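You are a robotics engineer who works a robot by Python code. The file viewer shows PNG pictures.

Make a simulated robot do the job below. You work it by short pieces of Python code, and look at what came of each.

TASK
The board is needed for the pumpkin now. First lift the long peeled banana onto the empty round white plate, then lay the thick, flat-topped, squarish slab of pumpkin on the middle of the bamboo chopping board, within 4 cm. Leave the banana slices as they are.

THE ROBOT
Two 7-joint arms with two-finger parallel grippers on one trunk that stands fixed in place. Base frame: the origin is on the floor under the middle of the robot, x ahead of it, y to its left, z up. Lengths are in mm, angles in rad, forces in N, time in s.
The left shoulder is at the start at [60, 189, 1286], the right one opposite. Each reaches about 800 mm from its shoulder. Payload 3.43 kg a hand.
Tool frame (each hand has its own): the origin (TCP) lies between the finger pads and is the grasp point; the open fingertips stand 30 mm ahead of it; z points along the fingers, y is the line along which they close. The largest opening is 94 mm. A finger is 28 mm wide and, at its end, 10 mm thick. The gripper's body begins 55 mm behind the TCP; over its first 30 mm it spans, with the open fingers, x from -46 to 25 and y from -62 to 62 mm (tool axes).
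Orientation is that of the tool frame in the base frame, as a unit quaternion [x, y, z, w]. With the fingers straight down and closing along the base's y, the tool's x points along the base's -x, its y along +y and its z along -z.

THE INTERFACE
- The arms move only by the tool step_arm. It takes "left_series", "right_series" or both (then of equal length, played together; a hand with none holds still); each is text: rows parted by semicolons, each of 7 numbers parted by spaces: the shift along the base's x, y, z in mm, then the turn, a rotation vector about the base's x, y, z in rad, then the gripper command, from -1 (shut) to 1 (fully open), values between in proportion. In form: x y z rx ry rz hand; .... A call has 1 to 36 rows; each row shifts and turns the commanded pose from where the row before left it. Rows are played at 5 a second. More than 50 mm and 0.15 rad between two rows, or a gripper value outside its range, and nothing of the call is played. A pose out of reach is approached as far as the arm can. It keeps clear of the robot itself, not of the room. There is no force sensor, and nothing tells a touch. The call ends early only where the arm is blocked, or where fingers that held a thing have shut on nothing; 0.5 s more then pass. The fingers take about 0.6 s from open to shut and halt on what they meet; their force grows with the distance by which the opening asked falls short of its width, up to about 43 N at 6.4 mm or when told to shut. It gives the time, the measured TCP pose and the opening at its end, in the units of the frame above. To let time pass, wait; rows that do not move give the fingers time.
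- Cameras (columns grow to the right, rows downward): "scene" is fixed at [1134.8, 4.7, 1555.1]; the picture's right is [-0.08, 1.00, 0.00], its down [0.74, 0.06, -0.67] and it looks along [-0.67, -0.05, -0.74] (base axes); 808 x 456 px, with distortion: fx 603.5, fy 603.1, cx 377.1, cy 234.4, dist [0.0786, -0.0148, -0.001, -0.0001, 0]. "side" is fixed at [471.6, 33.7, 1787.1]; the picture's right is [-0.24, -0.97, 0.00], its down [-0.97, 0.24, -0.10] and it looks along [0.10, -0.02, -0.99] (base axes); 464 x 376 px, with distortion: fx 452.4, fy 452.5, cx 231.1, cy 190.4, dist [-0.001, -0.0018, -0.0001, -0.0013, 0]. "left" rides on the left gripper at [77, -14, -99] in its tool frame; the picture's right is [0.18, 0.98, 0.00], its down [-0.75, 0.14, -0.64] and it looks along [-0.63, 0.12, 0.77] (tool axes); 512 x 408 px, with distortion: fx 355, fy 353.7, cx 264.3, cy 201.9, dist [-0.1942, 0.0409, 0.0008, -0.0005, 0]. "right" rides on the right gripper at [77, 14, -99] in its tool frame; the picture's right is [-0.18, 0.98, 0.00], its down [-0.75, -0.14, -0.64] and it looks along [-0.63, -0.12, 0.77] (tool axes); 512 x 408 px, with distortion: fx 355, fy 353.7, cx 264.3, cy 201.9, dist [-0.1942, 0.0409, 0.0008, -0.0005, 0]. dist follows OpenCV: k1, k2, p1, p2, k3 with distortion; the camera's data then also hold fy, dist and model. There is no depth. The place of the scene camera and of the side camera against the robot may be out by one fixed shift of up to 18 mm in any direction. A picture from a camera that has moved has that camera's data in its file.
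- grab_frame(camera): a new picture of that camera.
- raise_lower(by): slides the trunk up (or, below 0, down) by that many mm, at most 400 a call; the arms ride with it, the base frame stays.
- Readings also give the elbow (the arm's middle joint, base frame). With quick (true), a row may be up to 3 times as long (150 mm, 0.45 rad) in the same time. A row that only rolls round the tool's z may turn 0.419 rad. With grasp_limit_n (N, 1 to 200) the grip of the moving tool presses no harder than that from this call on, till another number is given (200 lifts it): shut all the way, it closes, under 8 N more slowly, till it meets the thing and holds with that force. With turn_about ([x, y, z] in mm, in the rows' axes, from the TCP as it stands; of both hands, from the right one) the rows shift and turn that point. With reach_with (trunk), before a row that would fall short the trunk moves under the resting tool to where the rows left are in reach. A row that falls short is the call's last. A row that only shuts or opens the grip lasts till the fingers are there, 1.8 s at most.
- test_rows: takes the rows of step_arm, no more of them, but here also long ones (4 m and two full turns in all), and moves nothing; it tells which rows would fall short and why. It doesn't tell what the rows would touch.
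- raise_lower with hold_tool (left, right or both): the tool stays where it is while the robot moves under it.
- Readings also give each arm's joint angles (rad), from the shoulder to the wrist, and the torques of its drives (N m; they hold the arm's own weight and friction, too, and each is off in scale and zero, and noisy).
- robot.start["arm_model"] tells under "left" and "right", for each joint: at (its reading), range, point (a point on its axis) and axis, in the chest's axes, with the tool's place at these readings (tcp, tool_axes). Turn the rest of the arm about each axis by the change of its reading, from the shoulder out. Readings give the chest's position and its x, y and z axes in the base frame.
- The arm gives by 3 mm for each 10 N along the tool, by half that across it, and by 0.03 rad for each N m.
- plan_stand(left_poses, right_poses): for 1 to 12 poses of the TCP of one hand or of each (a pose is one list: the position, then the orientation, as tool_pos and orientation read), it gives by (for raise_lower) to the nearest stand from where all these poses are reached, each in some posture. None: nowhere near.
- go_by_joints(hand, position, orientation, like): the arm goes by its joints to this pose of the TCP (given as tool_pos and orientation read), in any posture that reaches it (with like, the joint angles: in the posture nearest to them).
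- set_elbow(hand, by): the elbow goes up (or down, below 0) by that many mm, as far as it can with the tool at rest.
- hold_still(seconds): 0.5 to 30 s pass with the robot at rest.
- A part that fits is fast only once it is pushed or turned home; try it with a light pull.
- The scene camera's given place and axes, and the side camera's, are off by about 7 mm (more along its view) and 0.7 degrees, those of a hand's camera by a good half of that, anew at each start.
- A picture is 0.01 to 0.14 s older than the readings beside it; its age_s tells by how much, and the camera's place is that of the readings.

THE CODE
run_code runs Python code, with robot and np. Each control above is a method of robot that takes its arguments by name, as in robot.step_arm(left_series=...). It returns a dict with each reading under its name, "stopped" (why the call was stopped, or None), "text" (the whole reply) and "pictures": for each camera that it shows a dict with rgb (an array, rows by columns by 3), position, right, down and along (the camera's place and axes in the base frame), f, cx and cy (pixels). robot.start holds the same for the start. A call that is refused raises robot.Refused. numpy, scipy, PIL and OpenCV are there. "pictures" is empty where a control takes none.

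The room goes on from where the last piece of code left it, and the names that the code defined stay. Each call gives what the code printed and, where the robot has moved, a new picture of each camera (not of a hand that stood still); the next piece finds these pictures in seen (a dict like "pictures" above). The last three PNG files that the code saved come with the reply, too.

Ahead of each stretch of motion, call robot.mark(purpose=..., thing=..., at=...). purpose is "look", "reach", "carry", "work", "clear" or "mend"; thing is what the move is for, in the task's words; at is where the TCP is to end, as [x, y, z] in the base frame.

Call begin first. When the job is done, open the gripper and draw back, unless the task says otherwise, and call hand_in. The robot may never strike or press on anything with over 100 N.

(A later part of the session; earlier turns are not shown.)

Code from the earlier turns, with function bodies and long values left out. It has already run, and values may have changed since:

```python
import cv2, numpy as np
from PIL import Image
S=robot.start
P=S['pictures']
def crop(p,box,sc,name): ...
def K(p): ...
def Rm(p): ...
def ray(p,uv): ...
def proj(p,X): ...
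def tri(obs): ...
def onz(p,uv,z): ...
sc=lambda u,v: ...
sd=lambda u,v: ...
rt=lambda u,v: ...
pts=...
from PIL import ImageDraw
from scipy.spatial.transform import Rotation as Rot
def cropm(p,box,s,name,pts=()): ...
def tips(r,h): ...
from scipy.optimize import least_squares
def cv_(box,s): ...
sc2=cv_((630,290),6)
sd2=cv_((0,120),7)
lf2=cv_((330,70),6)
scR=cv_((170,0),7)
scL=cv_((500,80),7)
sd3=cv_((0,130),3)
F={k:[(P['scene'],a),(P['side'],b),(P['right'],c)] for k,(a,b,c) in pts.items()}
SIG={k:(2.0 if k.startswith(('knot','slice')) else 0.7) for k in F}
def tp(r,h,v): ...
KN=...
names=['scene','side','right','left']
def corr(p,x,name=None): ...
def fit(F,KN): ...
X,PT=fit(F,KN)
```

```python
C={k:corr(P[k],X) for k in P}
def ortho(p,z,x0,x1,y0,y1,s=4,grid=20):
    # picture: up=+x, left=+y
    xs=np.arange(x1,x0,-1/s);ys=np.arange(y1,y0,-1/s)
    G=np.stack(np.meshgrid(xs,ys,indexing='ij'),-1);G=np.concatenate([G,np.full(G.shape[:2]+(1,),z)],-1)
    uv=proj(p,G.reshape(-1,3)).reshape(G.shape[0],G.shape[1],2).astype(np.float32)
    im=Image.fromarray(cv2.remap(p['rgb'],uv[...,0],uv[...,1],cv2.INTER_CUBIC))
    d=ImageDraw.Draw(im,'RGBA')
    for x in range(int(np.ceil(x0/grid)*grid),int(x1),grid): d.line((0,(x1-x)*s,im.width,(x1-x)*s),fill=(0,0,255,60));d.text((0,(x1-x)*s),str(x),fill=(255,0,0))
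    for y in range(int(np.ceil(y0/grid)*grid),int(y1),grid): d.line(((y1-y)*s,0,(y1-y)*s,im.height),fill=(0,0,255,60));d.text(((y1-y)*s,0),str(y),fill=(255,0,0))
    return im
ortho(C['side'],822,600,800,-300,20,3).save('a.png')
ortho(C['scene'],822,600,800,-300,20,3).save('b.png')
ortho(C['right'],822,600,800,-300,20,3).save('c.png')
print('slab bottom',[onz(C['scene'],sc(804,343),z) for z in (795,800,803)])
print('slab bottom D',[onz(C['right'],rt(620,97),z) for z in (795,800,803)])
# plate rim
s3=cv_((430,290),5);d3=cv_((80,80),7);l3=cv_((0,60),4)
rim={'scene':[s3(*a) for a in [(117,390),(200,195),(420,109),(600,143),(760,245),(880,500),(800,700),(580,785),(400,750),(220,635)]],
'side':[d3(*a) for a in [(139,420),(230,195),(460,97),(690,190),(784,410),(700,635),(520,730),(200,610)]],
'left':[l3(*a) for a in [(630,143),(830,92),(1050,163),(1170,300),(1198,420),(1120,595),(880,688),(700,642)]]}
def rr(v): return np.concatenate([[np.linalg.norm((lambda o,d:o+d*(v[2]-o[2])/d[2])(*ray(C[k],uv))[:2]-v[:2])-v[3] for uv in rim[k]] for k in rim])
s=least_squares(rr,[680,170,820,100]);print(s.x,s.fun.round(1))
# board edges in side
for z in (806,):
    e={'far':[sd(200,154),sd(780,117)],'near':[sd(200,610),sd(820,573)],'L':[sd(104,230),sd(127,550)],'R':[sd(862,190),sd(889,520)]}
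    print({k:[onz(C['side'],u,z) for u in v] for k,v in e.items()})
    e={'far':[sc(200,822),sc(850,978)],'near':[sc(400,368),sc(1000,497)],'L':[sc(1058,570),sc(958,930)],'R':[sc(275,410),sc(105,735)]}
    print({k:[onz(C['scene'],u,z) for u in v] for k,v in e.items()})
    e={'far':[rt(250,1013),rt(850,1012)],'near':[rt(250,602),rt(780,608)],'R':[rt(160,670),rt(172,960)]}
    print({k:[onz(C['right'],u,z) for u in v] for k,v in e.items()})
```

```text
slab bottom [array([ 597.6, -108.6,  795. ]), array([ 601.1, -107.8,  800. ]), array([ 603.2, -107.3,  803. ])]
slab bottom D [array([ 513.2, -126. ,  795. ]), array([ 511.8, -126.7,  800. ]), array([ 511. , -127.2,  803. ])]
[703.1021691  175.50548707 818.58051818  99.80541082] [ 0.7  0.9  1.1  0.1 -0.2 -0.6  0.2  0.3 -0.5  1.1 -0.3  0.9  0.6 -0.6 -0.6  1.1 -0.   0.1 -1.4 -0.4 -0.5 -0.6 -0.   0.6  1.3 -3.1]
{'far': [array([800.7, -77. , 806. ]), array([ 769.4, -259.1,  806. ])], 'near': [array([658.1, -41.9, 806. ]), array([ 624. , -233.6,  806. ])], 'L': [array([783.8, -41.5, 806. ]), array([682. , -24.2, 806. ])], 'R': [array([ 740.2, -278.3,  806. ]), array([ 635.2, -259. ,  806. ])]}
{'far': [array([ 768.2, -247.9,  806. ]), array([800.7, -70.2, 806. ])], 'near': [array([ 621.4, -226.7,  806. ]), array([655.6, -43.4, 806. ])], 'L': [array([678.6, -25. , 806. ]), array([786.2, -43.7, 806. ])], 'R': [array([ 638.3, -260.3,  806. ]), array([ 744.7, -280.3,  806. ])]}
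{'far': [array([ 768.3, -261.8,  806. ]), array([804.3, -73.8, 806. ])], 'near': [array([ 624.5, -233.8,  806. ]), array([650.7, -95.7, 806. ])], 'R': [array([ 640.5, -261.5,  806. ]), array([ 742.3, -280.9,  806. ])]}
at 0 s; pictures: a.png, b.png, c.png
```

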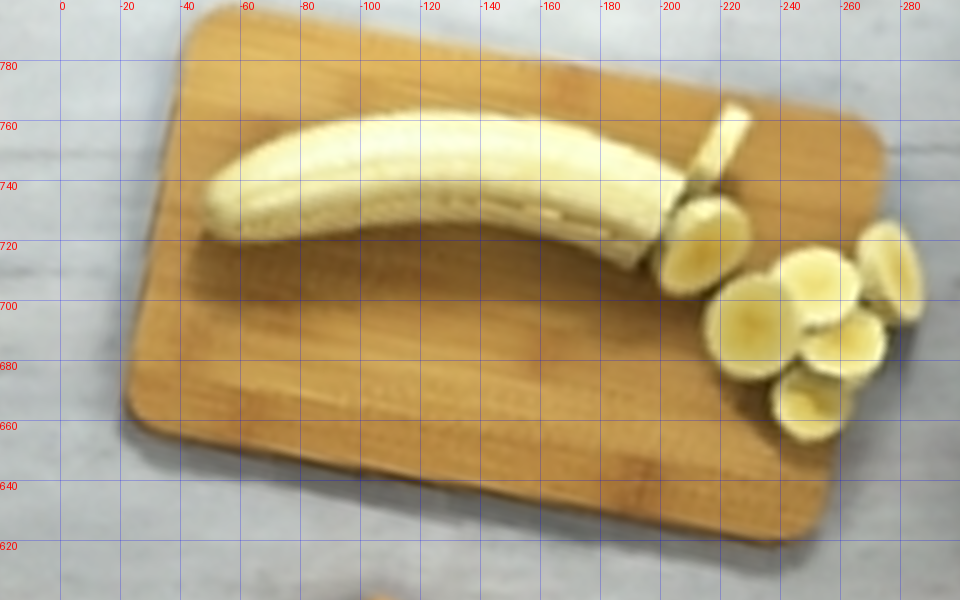

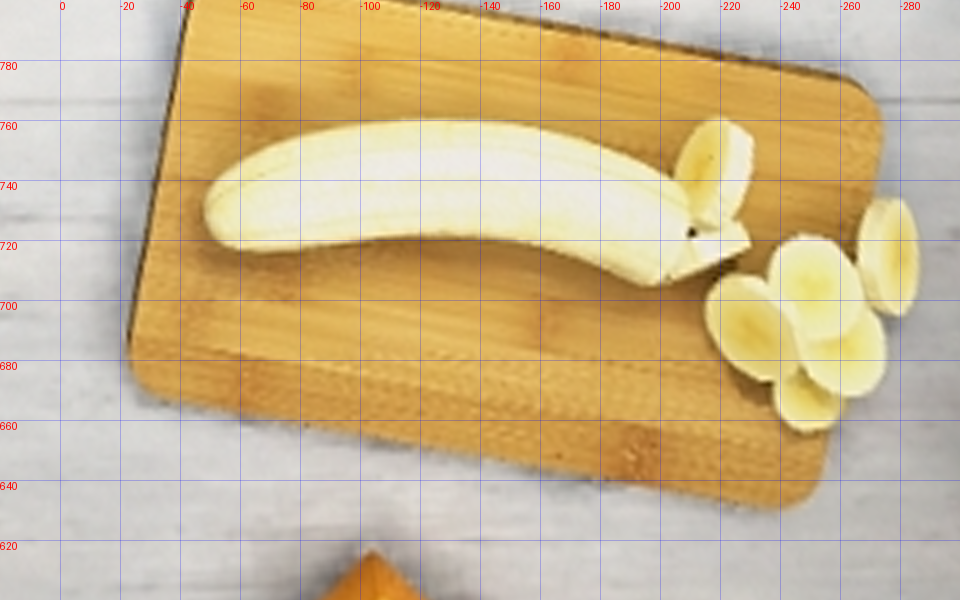

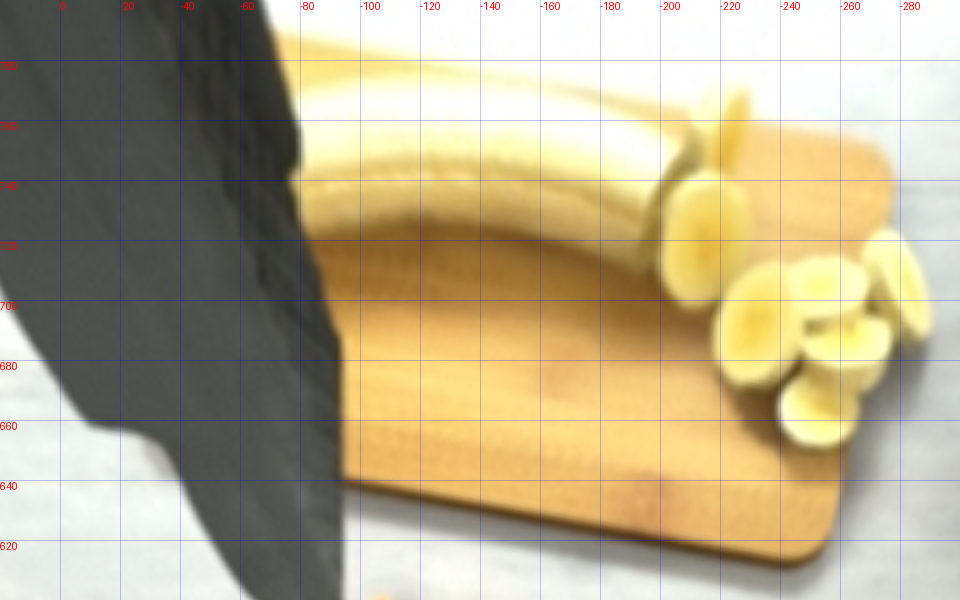

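```python
AM=S['arm_model']
def fk(h,q):
    m=AM[h];R=np.eye(3);t=np.zeros(3);out=[]
    for i in range(7):
        p=np.array(m['point'][i]);a=np.array(m['axis'][i]);a/=np.linalg.norm(a)
        out.append(R@p+t)
        Ri=Rot.from_rotvec(a*(q[i]-m['at'][i])).as_matrix()
        t=R@(p-Ri@p)+t;R=R@Ri
    return np.array(out),R@np.array(m['tcp'])+t,R@np.array(m['tool_axes']).T
best=[]
for q3 in np.linspace(-.45,.3,6):
    print(round(q3,2),[round(np.linalg.norm(np.subtract(*fk('right',[0,1,q3,q4,0,0,0])[0][[5,1]]))) for q4 in (0.035,.2,.4,.6,.8,1.0)])
def ori(psi,phi,beta):
    psi,phi,beta=np.radians([psi,phi,beta])
    a=np.array([-np.sin(psi),-np.cos(psi),0]);n=np.array([np.cos(psi),-np.sin(psi),0]);up=np.array([0,0,1.])
    z=-(np.sin(beta)*a+np.cos(beta)*(-np.sin(phi)*n+np.cos(phi)*up))
    y=np.cos(phi)*n+np.sin(phi)*up
    return Rot.from_matrix(np.stack([np.cross(y,z),y,z],1))
for c,psi,beta in (([743,-132,827],2,0),([740,-155,827],11,30),([737,-165,827],15,35)):
    for phi in (15,20,23,26,30,35):
        R=ori(psi,phi,beta);T=np.array(c)-22*R.as_matrix()[:,2]
        W=T-205*R.as_matrix()[:,2]
        r=robot.plan_stand(right_poses=[list(T)+list(R.as_quat())])
        print(c,psi,beta,phi,W.round(),round(np.hypot(W[0]-60,W[1]+189.5)),r['text'][:150])
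```

```text
-0.45 [579, 587, 591, 590, 583, 570]
-0.3 [585, 591, 594, 590, 581, 566]
-0.15 [588, 593, 593, 588, 576, 559]
-0.0 [589, 592, 590, 582, 569, 550]
0.15 [587, 588, 584, 575, 559, 538]
0.3 [583, 582, 576, 564, 547, 524]
[743, -132, 827] 2 0 15 [ 684. -130. 1046.] 627 by: None
[743, -132, 827] 2 0 20 [ 665. -129. 1040.] 608 by: None
[743, -132, 827] 2 0 23 [ 654. -129. 1036.] 597 by: None
[743, -132, 827] 2 0 26 [ 644. -129. 1031.] 587 by: None
[743, -132, 827] 2 0 30 [ 630. -128. 1024.] 573 by: None
[743, -132, 827] 2 0 35 [ 613. -127. 1013.] 556 by: -200.0
[740, -155, 827] 11 30 15 [ 668. -257. 1017.] 612 by: None
[740, -155, 827] 11 30 20 [ 652. -254. 1012.] 596 by: None
[740, -155, 827] 11 30 23 [ 643. -252. 1008.] 586 by: None
[740, -155, 827] 11 30 26 [ 634. -250. 1004.] 577 by: None
[740, -155, 827] 11 30 30 [ 622. -248.  997.] 565 by: None
[740, -155, 827] 11 30 35 [ 608. -245.  988.] 550 by: -300.0
[737, -165, 827] 15 35 15 [ 657. -278. 1007.] 603 by: None
[737, -165, 827] 15 35 20 [ 642. -274. 1002.] 588 by: None
[737, -165, 827] 15 35 23 [ 633. -272.  998.] 579 by: None
[737, -165, 827] 15 35 26 [ 625. -270.  994.] 570 by: None
[737, -165, 827] 15 35 30 [ 613. -267.  988.] 559 by: -300.0
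[737, -165, 827] 15 35 35 [ 600. -263.  979.] 545 by: -300.0
at 0 s; pictures: scene, side
```

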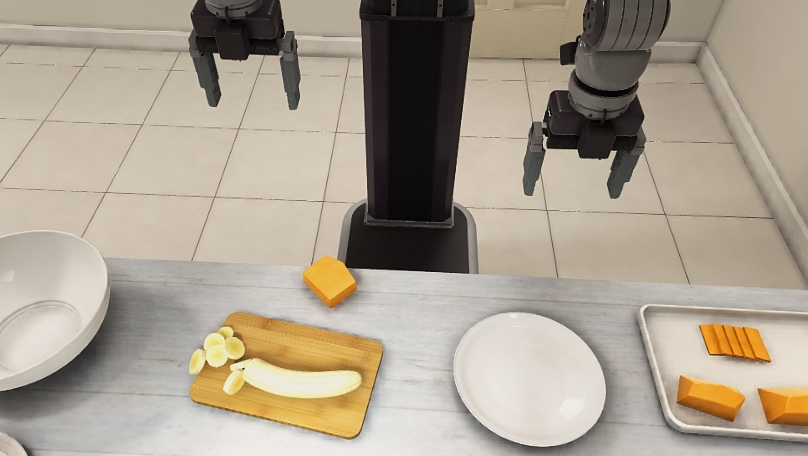

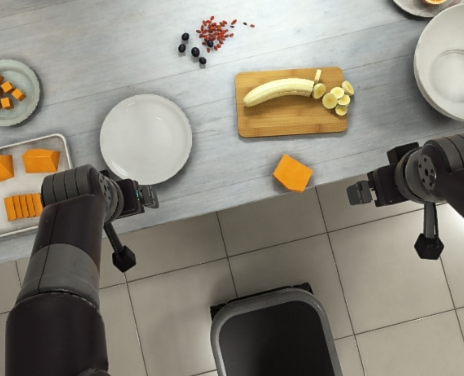

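```python
def row(d,r,g): return ' '.join(f'{v:.2f}' for v in d)+' '+' '.join(f'{v:.4f}' for v in r)+f' {g:.3f}'
T0=np.array(S['right_tool_pos']);R0=Rot.from_quat(S['right_orientation'])
for c,psi,beta in (([743,-132,827],2,0),([740,-155,827],11,30)):
    for phi in (18,20,22,24,26,28,30):
        R=ori(psi,phi,beta);T=np.array(c)-22*R.as_matrix()[:,2]
        W=T-205*R.as_matrix()[:,2];dz=1286-W[2]
        r=robot.test_rows(right_series=row(T+[0,0,dz]-T0,(R*R0.inv()).as_rotvec(),1))
        r2=robot.plan_stand(right_poses=[list(T+[0,0,dz])+list(R.as_quat())])
        print(beta,phi,round(np.hypot(W[0]-60,W[1]+189.5)),r['text'][:400].replace('\n',' | '),r2['text'])
print(r.keys())
```

```text
0 18 616 right hand would fall short: row 1 (row 1: joint 6 at its end (1 is at the shoulder); short by 40.0 mm and 0.227 rad; no clear posture reaches the last pose from here; it does with the tool turned by [0.332, -0.384, 0.122] rad about the base axes; with reach_with the robot looks for a place from which the rows are in reach) by: None
0 20 608 right hand would fall short: row 1 (row 1: joint 6 at its end (1 is at the shoulder); short by 26.0 mm and 0.157 rad; no clear posture reaches the last pose from here; it does with the tool turned by [0.332, -0.384, 0.122] rad about the base axes; with reach_with the robot looks for a place from which the rows are in reach) by: None
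0 22 601 right hand would fall short: row 1 (row 1: joint 6 at its end (1 is at the shoulder); short by 12.0 mm and 0.07 rad; no clear posture reaches the last pose from here; it does with the tool turned by [0.332, -0.384, 0.14] rad about the base axes; with reach_with the robot looks for a place from which the rows are in reach) by: None
0 24 594 every row is in reach by: None
0 26 587 every row is in reach by: None
0 28 580 every row is in reach by: None
0 30 573 every row is in reach by: None
30 18 602 right hand would fall short: row 1 (row 1: joint 6 at its end (1 is at the shoulder); short by 130.0 mm and 0.873 rad; no clear posture reaches the last pose from here; it does with the tool turned by [0.0, -0.454, -0.244] rad about the base axes; with reach_with the robot looks for a place from which the rows are in reach) by: None
30 20 596 right hand would fall short: row 1 (row 1: joint 3, 6 at its end (1 is at the shoulder); short by 95.0 mm and 0.628 rad; another posture of the arm reaches the last pose; with reach_with the robot looks for a place from which the rows are in reach) by: None
30 22 589 every row is in reach by: None
30 24 583 every row is in reach by: None
30 26 577 every row is in reach by: None
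30 28 571 every row is in reach by: None
30 30 565 every row is in reach by: None
dict_keys(['stopped', 'text', 'every row is in reach', 'pictures'])
at 0 s; pictures: scene, side
```

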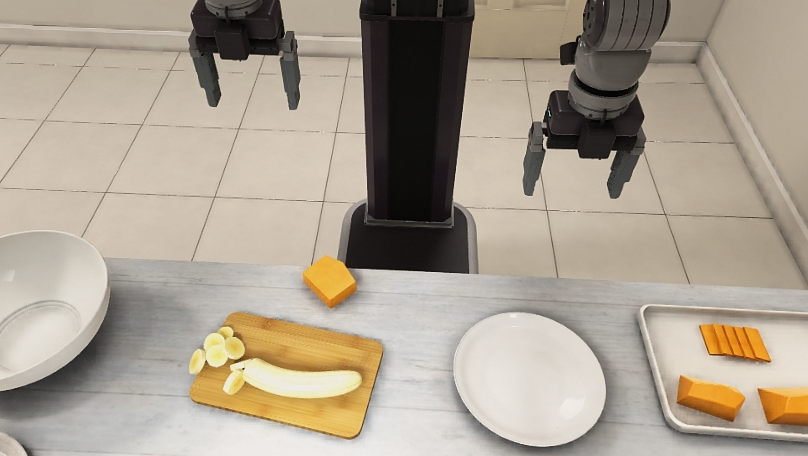

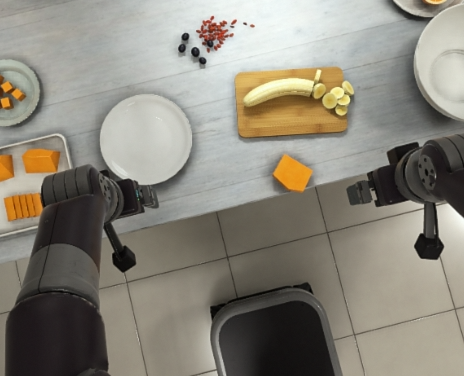

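```python
def seq(T,R,wps,dz=0):
    rows=[]
    for Tn,Rn in wps:
        Tn=np.array(Tn,float)+[0,0,dz]
        rows.append(row(Tn-T,(Rn*R.inv()).as_rotvec(),0.2));T,R=Tn,Rn
    return '; '.join(rows)
def zax(R): return R.as_matrix()[:,2]
def orip(az,tilt):  # closing axis level at azimuth az, hand leaning about it
    return Rot.from_euler('z',az-90,degrees=True)*Rot.from_euler('y',-tilt,degrees=True)*Rot.from_quat([0,1,0,0])
TL=np.array(S['left_tool_pos'])
for dz in (190,210,230,250):
  for phi in (25,27):
    Rg=ori(2,phi,0);Tg=np.array([743.5,-131,827])-24*zax(Rg)
    Rp=ori(-29,40,0);Tp=np.array([697,172,830])-24*zax(Rp)
    Rs=orip(48.3,28);Ts=np.array([555,-112,812])-24*zax(Rs)
    Rb=orip(75,28);Tb=np.array([707,-140,821])-24*zax(Rb)
    w=[(Tg-70*zax(Rg),Rg),(Tg,Rg),(Tg+[-15,10,60],Rg),(Tp+[-12,-7,45],Rp),(Tp,Rp),(Tp-70*zax(Rp),Rp),(Ts-60*zax(Rs),Rs),(Ts,Rs),(Ts+[0,0,50],Rs),(Tb+[-10,0,40],Rb),(Tb,Rb)]
    L='; '.join([row(np.array([480,320,1160])-TL,[0,0,0],1)]+[row([0,0,0],[0,0,0],1)]*(len(w)-1))
    r=robot.test_rows(right_series=seq(T0,R0,w,dz),left_series=L)
    sh=np.array([60.5,-189.5,1285.5-dz])
    print(dz,phi,[round(np.linalg.norm(T-205*zax(R)-sh)) for T,R in w],r['text'][:300])
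print([onz(C['side'],(414,62),z) for z in (880,900,920)],[onz(C['scene'],(110,285),z) for z in (880,900,920)])
```

```text
190 25 [560, 593, 576, 573, 592, 541, 428, 448, 441, 539, 553] every row is in reach
190 27 [551, 586, 569, 573, 592, 541, 428, 448, 441, 539, 553] every row is in reach
210 25 [561, 591, 576, 571, 589, 540, 428, 444, 440, 538, 551] every row is in reach
210 27 [551, 584, 569, 571, 589, 540, 428, 444, 440, 538, 551] every row is in reach
230 25 [562, 590, 577, 571, 587, 540, 428, 442, 440, 538, 549] every row is in reach
230 27 [552, 583, 570, 571, 587, 540, 428, 442, 440, 538, 549] every row is in reach
250 25 [564, 590, 579, 571, 586, 540, 429, 441, 441, 539, 548] every row is in reach
250 27 [554, 582, 571, 571, 586, 540, 429, 441, 441, 539, 548] every row is in reach
[array([ 714.6, -404.9,  880. ]), array([ 709. , -394.9,  900. ]), array([ 703.4, -385. ,  920. ])] [array([ 635.2, -407. ,  880. ]), array([ 649.8, -394.5,  900. ]), array([ 664.4, -382.1,  920. ])]
at 0 s; pictures: scene, side
```

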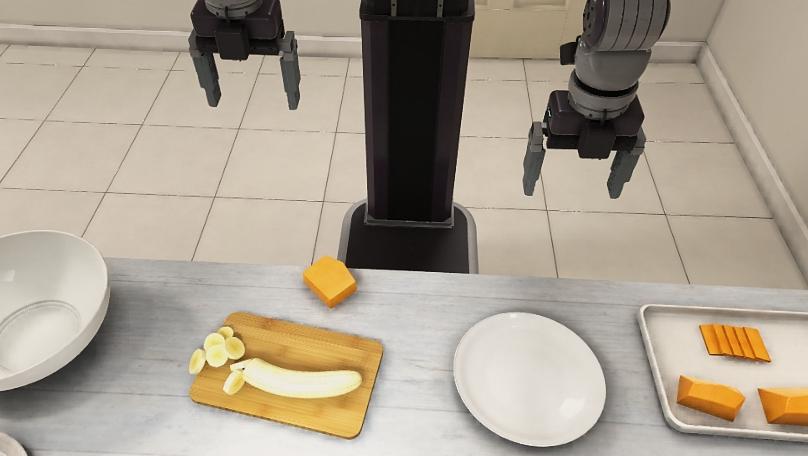

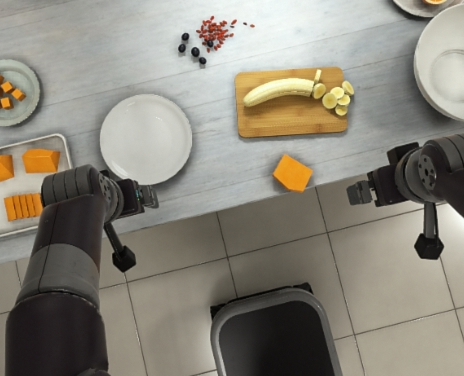

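```python
from scipy.interpolate import PchipInterpolator
CMD={'right':[T0.copy(),R0,94.],'left':[TL.copy(),Rot.from_quat(S['left_orientation']),94.]}
g_=lambda w: float(np.clip(w/47-1,-1,1))
def plan(h,wps,n,ease=.25):
    T,R,w=CMD[h]
    V=np.array([list(T)+[0,0,0,w]]+[list(a)+list((b*R.inv()).as_rotvec())+[c] for a,b,c in wps],float)
    d=np.diff(V,axis=0);L=np.maximum(np.maximum(np.linalg.norm(d[:,:3],axis=1)/50,np.linalg.norm(d[:,3:6],axis=1)/.15),1e-3)
    s=np.concatenate([[0],np.cumsum(L)]);s/=s[-1]
    t=(np.arange(n)+.5)/n;v=np.minimum(1,np.minimum(t,1-t)/ease);u=np.concatenate([[0],np.cumsum(v)])/v.sum()
    Q=PchipInterpolator(s,V)(np.clip(u,0,1));rows=[]
    for a,b in zip(Q[:-1],Q[1:]):
        rv=(Rot.from_rotvec(b[3:6])*Rot.from_rotvec(a[3:6]).inv()).as_rotvec()
        assert np.linalg.norm(rv)<=.15 and np.linalg.norm(b[:3]-a[:3])<=50,(np.linalg.norm(rv),np.linalg.norm(b[:3]-a[:3]))
        rows.append(row(b[:3]-a[:3],rv,g_(b[6])))
    return '; '.join(rows),[np.array(wps[-1][0],float),wps[-1][1],wps[-1][2]],Q
def go(n,right=None,left=None,ease=.25,**kw):
    a={};e={}
    for h,w in (('right',right),('left',left)):
        if w: a[h+'_series'],e[h],_=plan(h,w,n,ease)
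    t=robot.test_rows(**a)
    if not t['text'].startswith('every row'): raise RuntimeError(t['text'])
    r=robot.step_arm(**a,**kw);CMD.update(e);print(r['text']);return r
Rg=ori(2,27,0);Cb=np.array([743.5,-131,827]);Tg=Cb-24*zax(Rg)
Th=Tg-55*zax(Rg)+[8,0,5]
robot.mark(purpose='reach',thing='long peeled banana',at=[float(v) for v in Tg.round()])
r1=go(16,right=[(Th+[0,0,230],Rg,56)],left=[([480,320,1160],CMD['left'][1],94)])
P1={k:dict(robot.grab_frame(camera=k)['pictures'][k],name=k) for k in ('scene','side','right')}
```

```text
time_s: 4.5
left_tool_pos: [480.1, 320.6, 1161.4]
left_orientation: [0.0, 1.0, 0.0, -0.001]
left_grip_width: 93.8
left_joint angles: [0.304, 0.588, 0.058, 1.655, 0.0, 0.84, -0.304]
left_joint torques: [-1.58, -12.43, -8.68, -5.23, 0.23, 0.07, 0.05]
left_elbow: [258.9, 251.1, 1524.2]
right_tool_pos: [712.9, -129.2, 1132.9]
right_orientation: [0.7, 0.675, 0.16, 0.167]
right_grip_width: 58.0
right_joint angles: [-0.11, 1.117, -0.003, 0.871, -0.103, 0.696, 1.78]
right_joint torques: [1.12, -17.02, -13.08, -6.64, 0.23, -0.62, -0.12]
right_elbow: [356.7, -155.3, 1397.7]
left joints allow a turn about the tool's z of: [2.618, -3.316]
right joints allow a turn about the tool's z of: [1.222, -4.712]
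trunk travel left (down, up): [-858.0, 132.0]
chest position: [3.6, 0.5, 1285.2]
chest axes: [[1.0, 0.0, -0.0023], [0.0, 1.0, -0.0005], [0.0023, 0.0005, 1.0]]
at 4 s; pictures: scene, right, left, side
```

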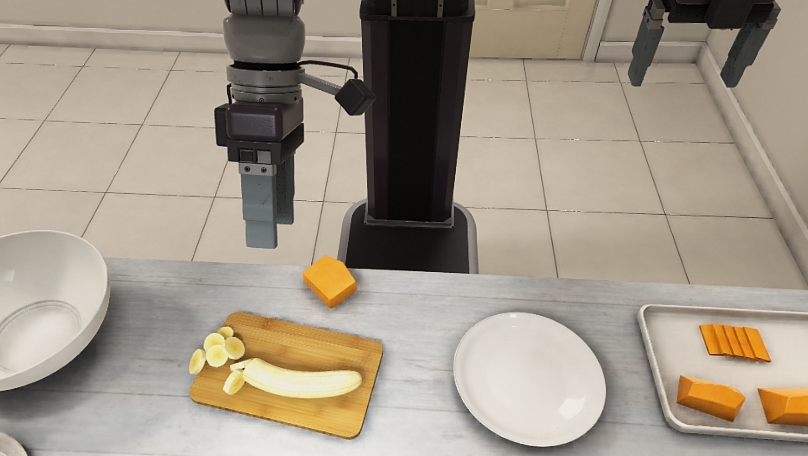

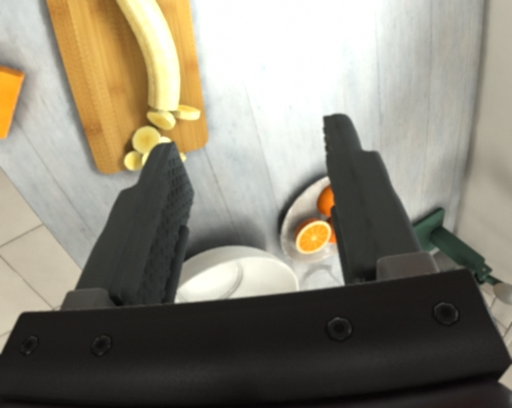

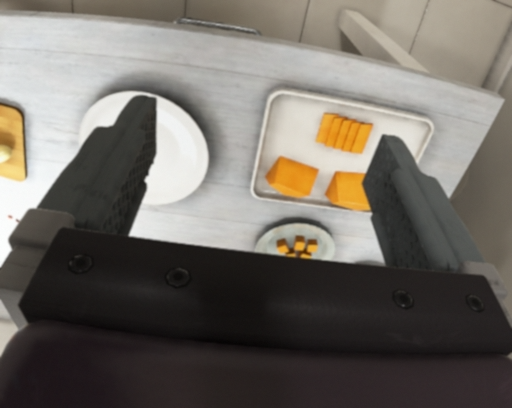

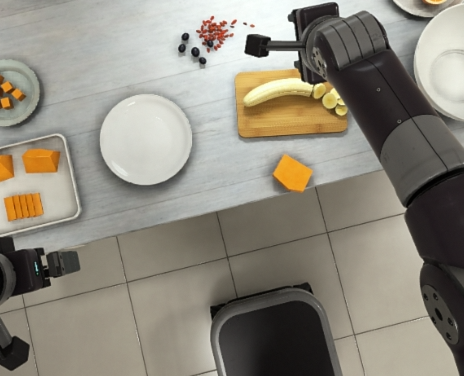

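```python
P1['left']=dict(seen['left'],name='left')
r2=robot.raise_lower(by=-230);print(r2['text'])
for h in CMD: CMD[h][0]=CMD[h][0]-[0,0,230]
P2={k:dict(robot.grab_frame(camera=k)['pictures'][k],name=k) for k in ('scene','side','right','left')}
def tipc(r,h):
    w=r[h+'_grip_width']/2
    return [tp(r,h,[x,s*w,30]) for s in (-1,1) for x in (-13,13)]
mk=[PT[k] for k in pts]
cropm(corr(P1['right'],X),(0,0,380,240),3,'a.png',mk+tipc(r1,'right'))
cropm(corr(P2['right'],X),(0,0,420,320),3,'b.png',[PT[k] for k in ('slice','slice2','knot1','knot2')]+tipc(r2,'right')+[Cb])
cropm(corr(P2['scene'],X),(170,220,410,450),5,'c.png',tipc(r2,'right')+[Cb])
```

```text
time_s: 8.0
left_tool_pos: [478.5, 319.5, 932.8]
left_orientation: [0.0, 1.0, 0.0, -0.001]
left_grip_width: 93.8
left_joint angles: [0.304, 0.595, 0.045, 1.658, 0.0, 0.841, -0.304]
left_joint torques: [-1.9, -12.45, -8.33, -5.46, 0.25, -0.08, 0.02]
left_elbow: [261.8, 250.7, 1291.5]
right_tool_pos: [714.7, -129.2, 903.8]
right_orientation: [0.7, 0.675, 0.16, 0.167]
right_grip_width: 58.0
right_joint angles: [-0.11, 1.114, 0.003, 0.859, -0.103, 0.702, 1.78]
right_joint torques: [1.75, -17.34, -13.13, -6.01, 0.04, -0.84, -0.21]
right_elbow: [360.0, -157.6, 1163.0]
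trunk travel left (down, up): [-628.0, 362.0]
chest position: [1.4, 0.2, 1056.4]
chest axes: [[1.0, 0.0, -0.0025], [0.0, 1.0, -0.0006], [0.0025, 0.0006, 1.0]]
at 8 s; pictures: scene, right, left, side, a.png, b.png, c.png
```

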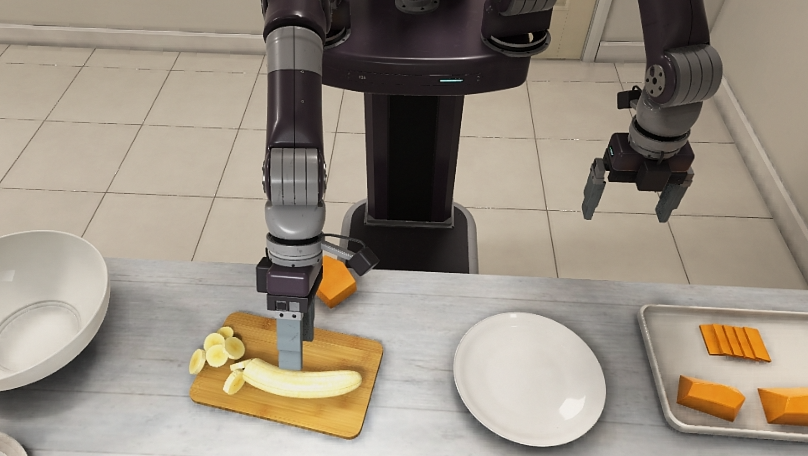

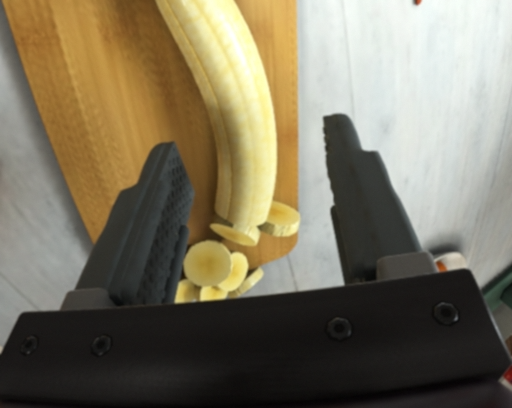

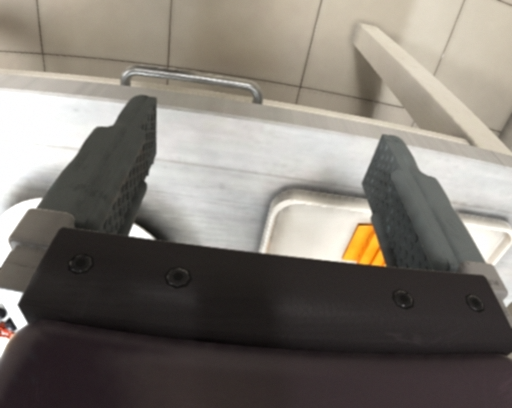

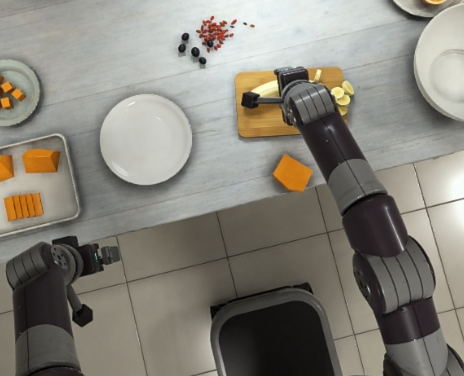

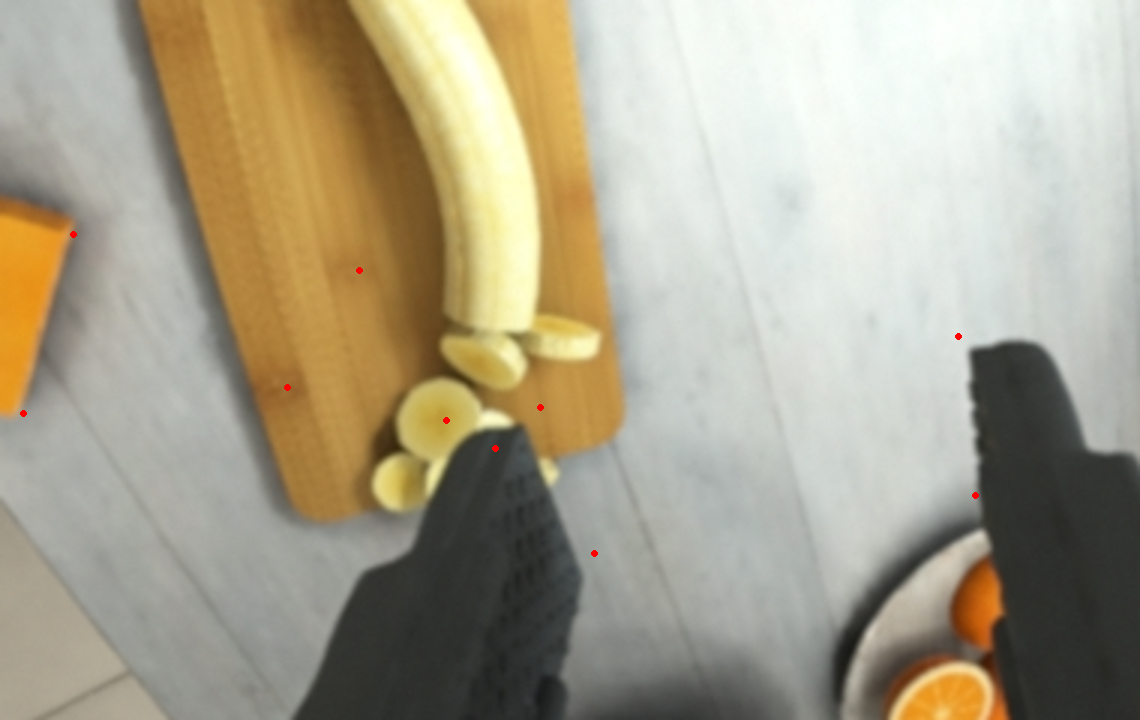

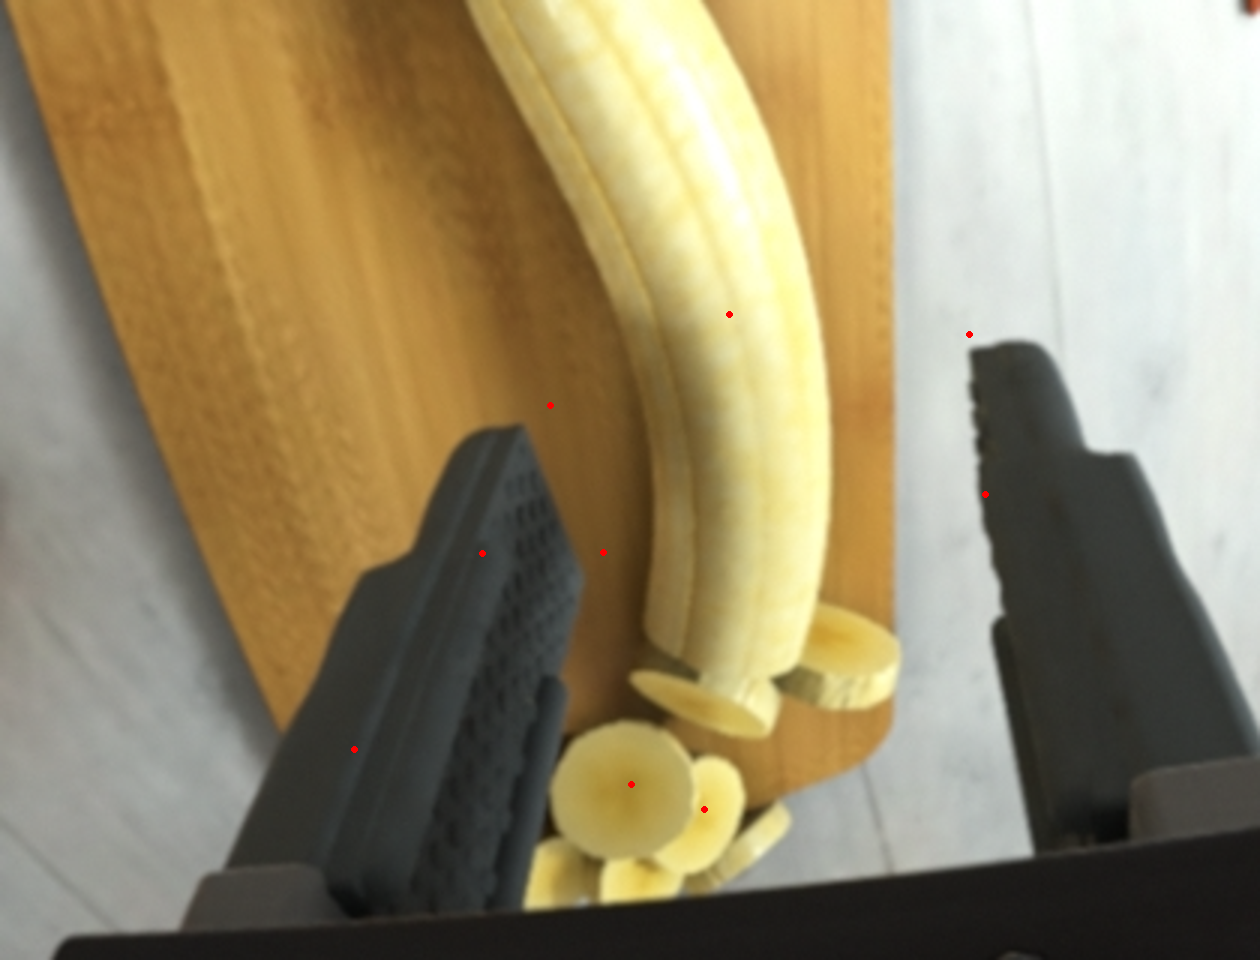

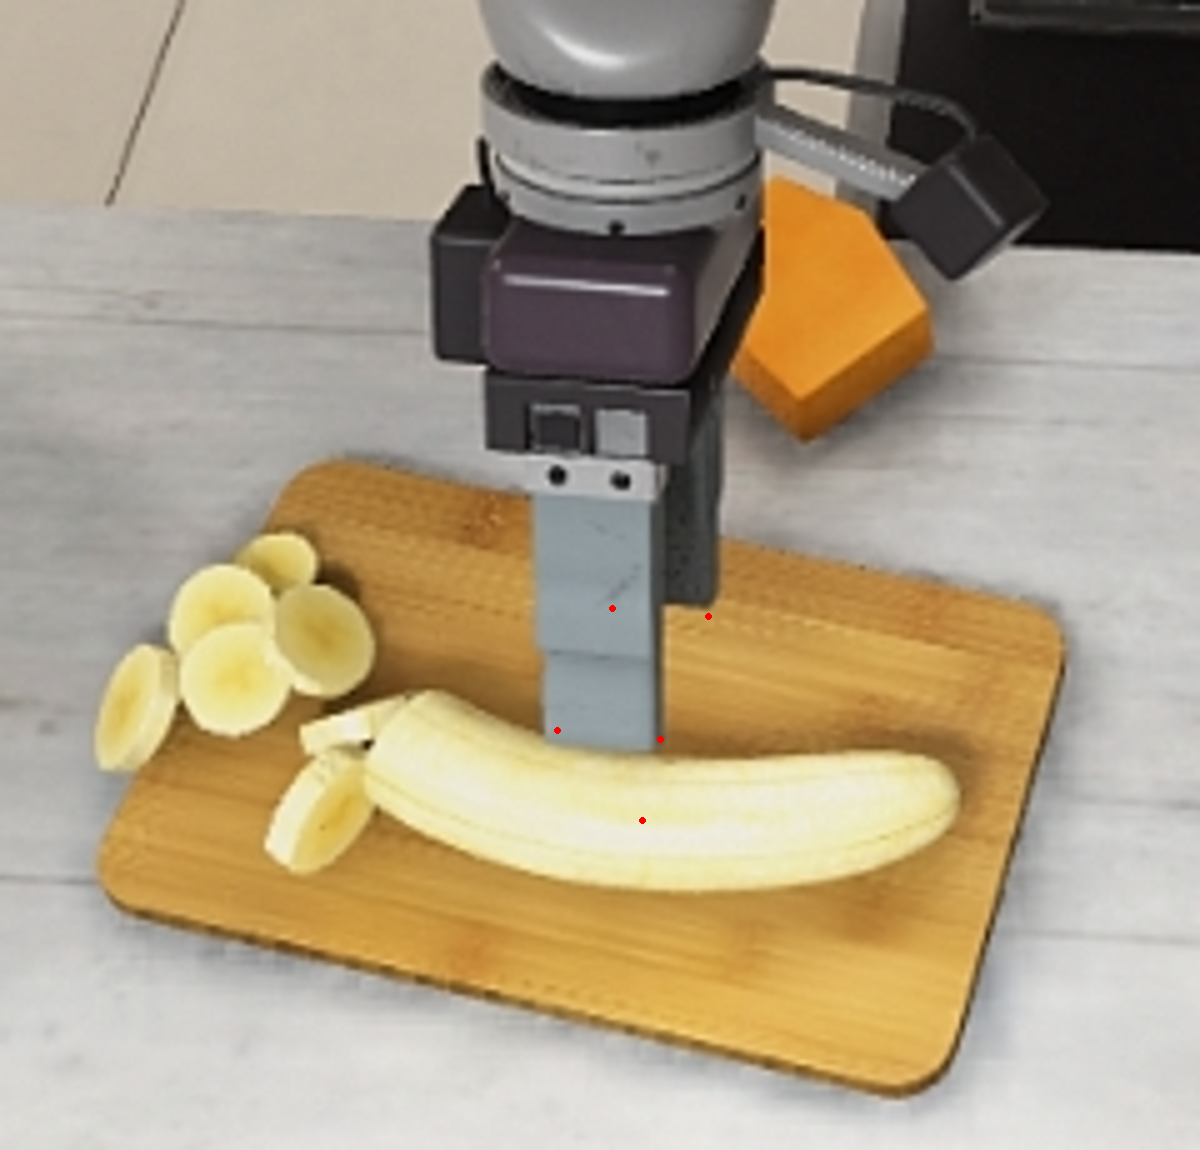

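```python
w3=cv_((0,0),3);sc5=cv_((170,220),5)
F2={k:list(v) for k,v in F.items()}
F2['pA(front)'].append((P1['right'],w3(70,229)));F2['pE'].append((P1['right'],w3(14,414)))
F2['slice']+= [(P1['right'],w3(440,420)),(P2['right'],w3(622,789))];SIG['slice']=1.0
F2['pAb']=[(P['scene'],sc(804,343))]
del F2['pAb']
nom=dict(P['right'],position=np.array([77,14,-99.]))
Rn=Rm(P['right'])@R0.as_matrix();nom['right'],nom['down'],nom['along']=Rn
print(Rn,[ (Rot.from_quat(r['right_orientation']).inv().apply(p['position']-np.array(r['right_tool_pos']))).round(1) for r,p in ((S,P['right']),(r1,P1['right']),(r2,P2['right']))])
print('tips in hand cam',[onz(corr(nom,X),w3(*a),30) for a in ((521,425),(582,575),(970,350))])
edges={'near':[(P['side'],sd(200,610)),(P['side'],sd(820,573)),(P['scene'],sc(400,368)),(P['scene'],sc(1000,497)),(P['right'],rt(250,602)),(P['right'],rt(780,608)),(P1['right'],w3(141,3)),(P1['right'],w3(285,490)),(P2['right'],w3(9,5)),(P2['right'],w3(278,730))],
'far':[(P['side'],sd(200,154)),(P['side'],sd(780,117)),(P['scene'],sc(200,822)),(P['scene'],sc(850,978)),(P['right'],rt(250,1013)),(P['right'],rt(850,1012)),(P1['right'],w3(571,3)),(P1['right'],w3(622,390)),(P2['right'],w3(890,5)),(P2['right'],w3(895,600))]}
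ks=list(F2);hv=[P['right'],P1['right'],P2['right'],P['left']]
def cor2(p,x):
    q=corr(p,x)
    for i,h in enumerate(hv):
        if h is p: q['position']=q['position']+x[31+3*i:34+3*i]
    return q
def res(x):
    r=[]
    for i in range(4):
        f=1 if i<2 else .55
        r+=list(x[6*i:6*i+3]/(np.array([4,4,6])*f))+list(x[6*i+3:6*i+6]/(0.008*f))
    r+=list(x[24:27]/8)+list(x[31:43]/0.8)
    zb,a,dn,df=x[27:31];n=np.array([np.cos(a),np.sin(a),0])
    for k,d0 in (('near',dn),('far',df)):
        for p,uv in edges[k]:
            o,d=ray(cor2(p,x),uv);t=(zb-o[2])/d[2];r.append(((o+d*t)@n-d0)/(t/p['f']*.8))
    for j,k in enumerate(ks):
        for p,uv in F2[k]: r+=list((proj(cor2(p,x),x[43+3*j:46+3*j])[0]-uv)/SIG.get(k,.8))
    for p,uv,Y in KN: r+=list((proj(corr(p,x),Y)[0]-uv)/1.2)
    return np.array(r)
x0=np.concatenate([X[:27],[808,-.18,655,800],np.zeros(12)]+[PT[k] for k in ks])
s=least_squares(res,x0,x_scale='jac');X2=s.x
print(s.cost,X2[:24].reshape(4,6).round(3),X2[24:43].round(2),np.sqrt(np.diag(np.linalg.inv(s.jac.T@s.jac)))[27:31])
PT2={k:X2[43+3*j:46+3*j] for j,k in enumerate(ks)};print({k:v.round(1) for k,v in PT2.items()})
print('tips in hand cam',[onz(corr(nom,X2),w3(*a),30) for a in ((521,425),(582,575),(970,350))])
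ims=[ortho(cor2(p,X2),827,705,785,-240,-30,4,10) for p in (P['side'],P['scene'],P['right'],P1['right'],P2['right'])]
Image.fromarray(np.vstack([np.array(i) for i in ims])).save('a.png')
```

```text
[[-0.1846002   0.9827998   0.0008964 ]
 [-0.75251521 -0.14081521 -0.64328923]
 [-0.6320329  -0.1195329   0.76569993]] [array([ 76.8,  14.6, -99.4]), array([  75.8,   16.2, -100.4]), array([  75.8,   14.4, -100.4])]
tips in hand cam [array([ 12.4, -34.6,  30. ]), array([-14.8, -34.2,  30. ]), array([12.2, 27.7, 30. ])]
16.988754571143318 [[ 0.101 -0.7   -2.921  0.002  0.007 -0.014]
 [-1.209  2.796  4.193  0.01   0.001  0.002]
 [ 2.328 -2.381  1.651 -0.001 -0.005  0.001]
 [-0.601  0.655 -2.019  0.     0.    -0.002]] [ -7.5    7.67  -2.86 809.56  -0.18 654.02 800.84  -0.23   0.23   0.07   0.06  -0.07  -0.1    0.19  -0.05  -0.16   0.01  -0.08   0.15] [1.77040306 0.00351505 0.85977071 0.87817884]
{'pA(front)': array([ 601.2, -107.1,  822.5]), 'pB(left)': array([564.1, -71.8, 822.8]), 'pC': array([526.6, -95.7, 820.6]), 'pD': array([ 513.3, -125.1,  822. ]), 'pE': array([ 551.1, -156.2,  821.9]), 'slice': array([ 690.2, -231. ,  822.6]), 'slice2': array([ 704. , -251.9,  821.6]), 'knot1': array([ 640.1, -195.6,  809.3]), 'knot2': array([ 684.4, -164.4,  810.6]), 't1': array([600.3, 426. , 807.1]), 't2': array([646.9, 426.4, 807.2]), 't3': array([652. , 502.8, 807.2]), 't4': array([601.6, 501.8, 807.9]), 't5': array([681.6, 380.3, 805.3]), 't6': array([722.6, 364.7, 805.6]), 't7': array([693.5, 472.9, 805. ]), 't8': array([725.2, 435.6, 833.3]), 't9': array([710.6, 377.3, 837.5])}
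tips in hand cam [array([ 12.4, -33.4,  30. ]), array([-14.5, -33. ,  30. ]), array([12.3, 28. , 30. ])]
at 8 s; pictures: a.png
```

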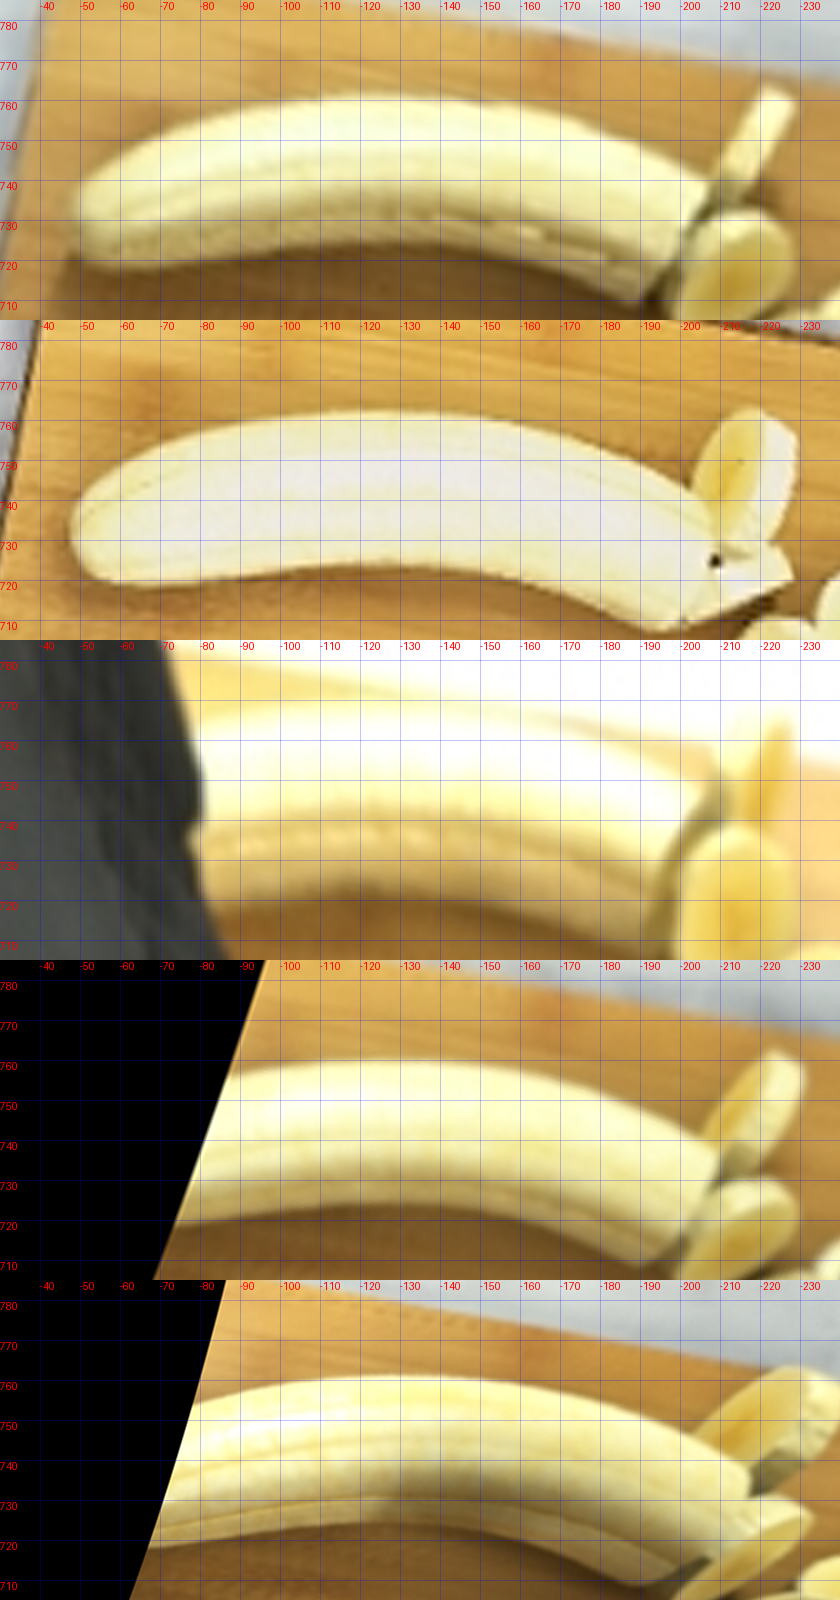

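```python
X=X2
Cb=np.array([743.8,-130,827.8]);Rg=ori(1.5,27,0);Tg=Cb-24.5*zax(Rg)
robot.mark(purpose='reach',thing='long peeled banana',at=[float(v) for v in Tg.round()])
r3=go(8,right=[(Cb-48*zax(Rg),Rg,52),(Cb-26.5*zax(Rg),Rg,44)],ease=.35)
def snap(cams=('scene','side','right')): return {k:dict(robot.grab_frame(camera=k)['pictures'][k],name=k) for k in cams}
P3=snap();print(CMD['right'][0])
cropm(corr(P3['right'],X),(60,0,420,320),3,'b.png',[Cb])
cropm(corr(P3['scene'],X),(170,260,410,450),5,'c.png',tipc(r3,'right'))
```

```text
time_s: 9.9
left_tool_pos: [478.5, 319.4, 932.4]
left_orientation: [0.0, 1.0, 0.0, -0.001]
left_grip_width: 93.8
left_joint angles: [0.304, 0.595, 0.045, 1.66, 0.0, 0.841, -0.304]
left_joint torques: [-1.93, -12.6, -9.1, -5.17, 0.23, 0.06, 0.05]
left_elbow: [261.8, 250.7, 1291.5]
right_tool_pos: [730.4, -129.8, 851.4]
right_orientation: [0.698, 0.679, 0.159, 0.167]
right_grip_width: 45.1
right_joint angles: [-0.106, 1.314, -0.033, 0.682, -0.096, 0.719, 1.763]
right_joint torques: [1.11, -18.34, -13.12, -6.36, 0.09, -0.76, -0.13]
right_elbow: [375.3, -151.8, 1110.2]
right joints allow a turn about the tool's z of: [1.222, -4.712]
trunk travel left (down, up): [-628.0, 362.0]
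chest position: [1.5, 0.2, 1056.4]
chest axes: [[1.0, 0.0, -0.0025], [0.0, 1.0, -0.0006], [0.0025, 0.0006, 1.0]]
[ 731.77337439 -129.68507173  851.41167289]
at 10 s; pictures: scene, right, side, b.png, c.png
```

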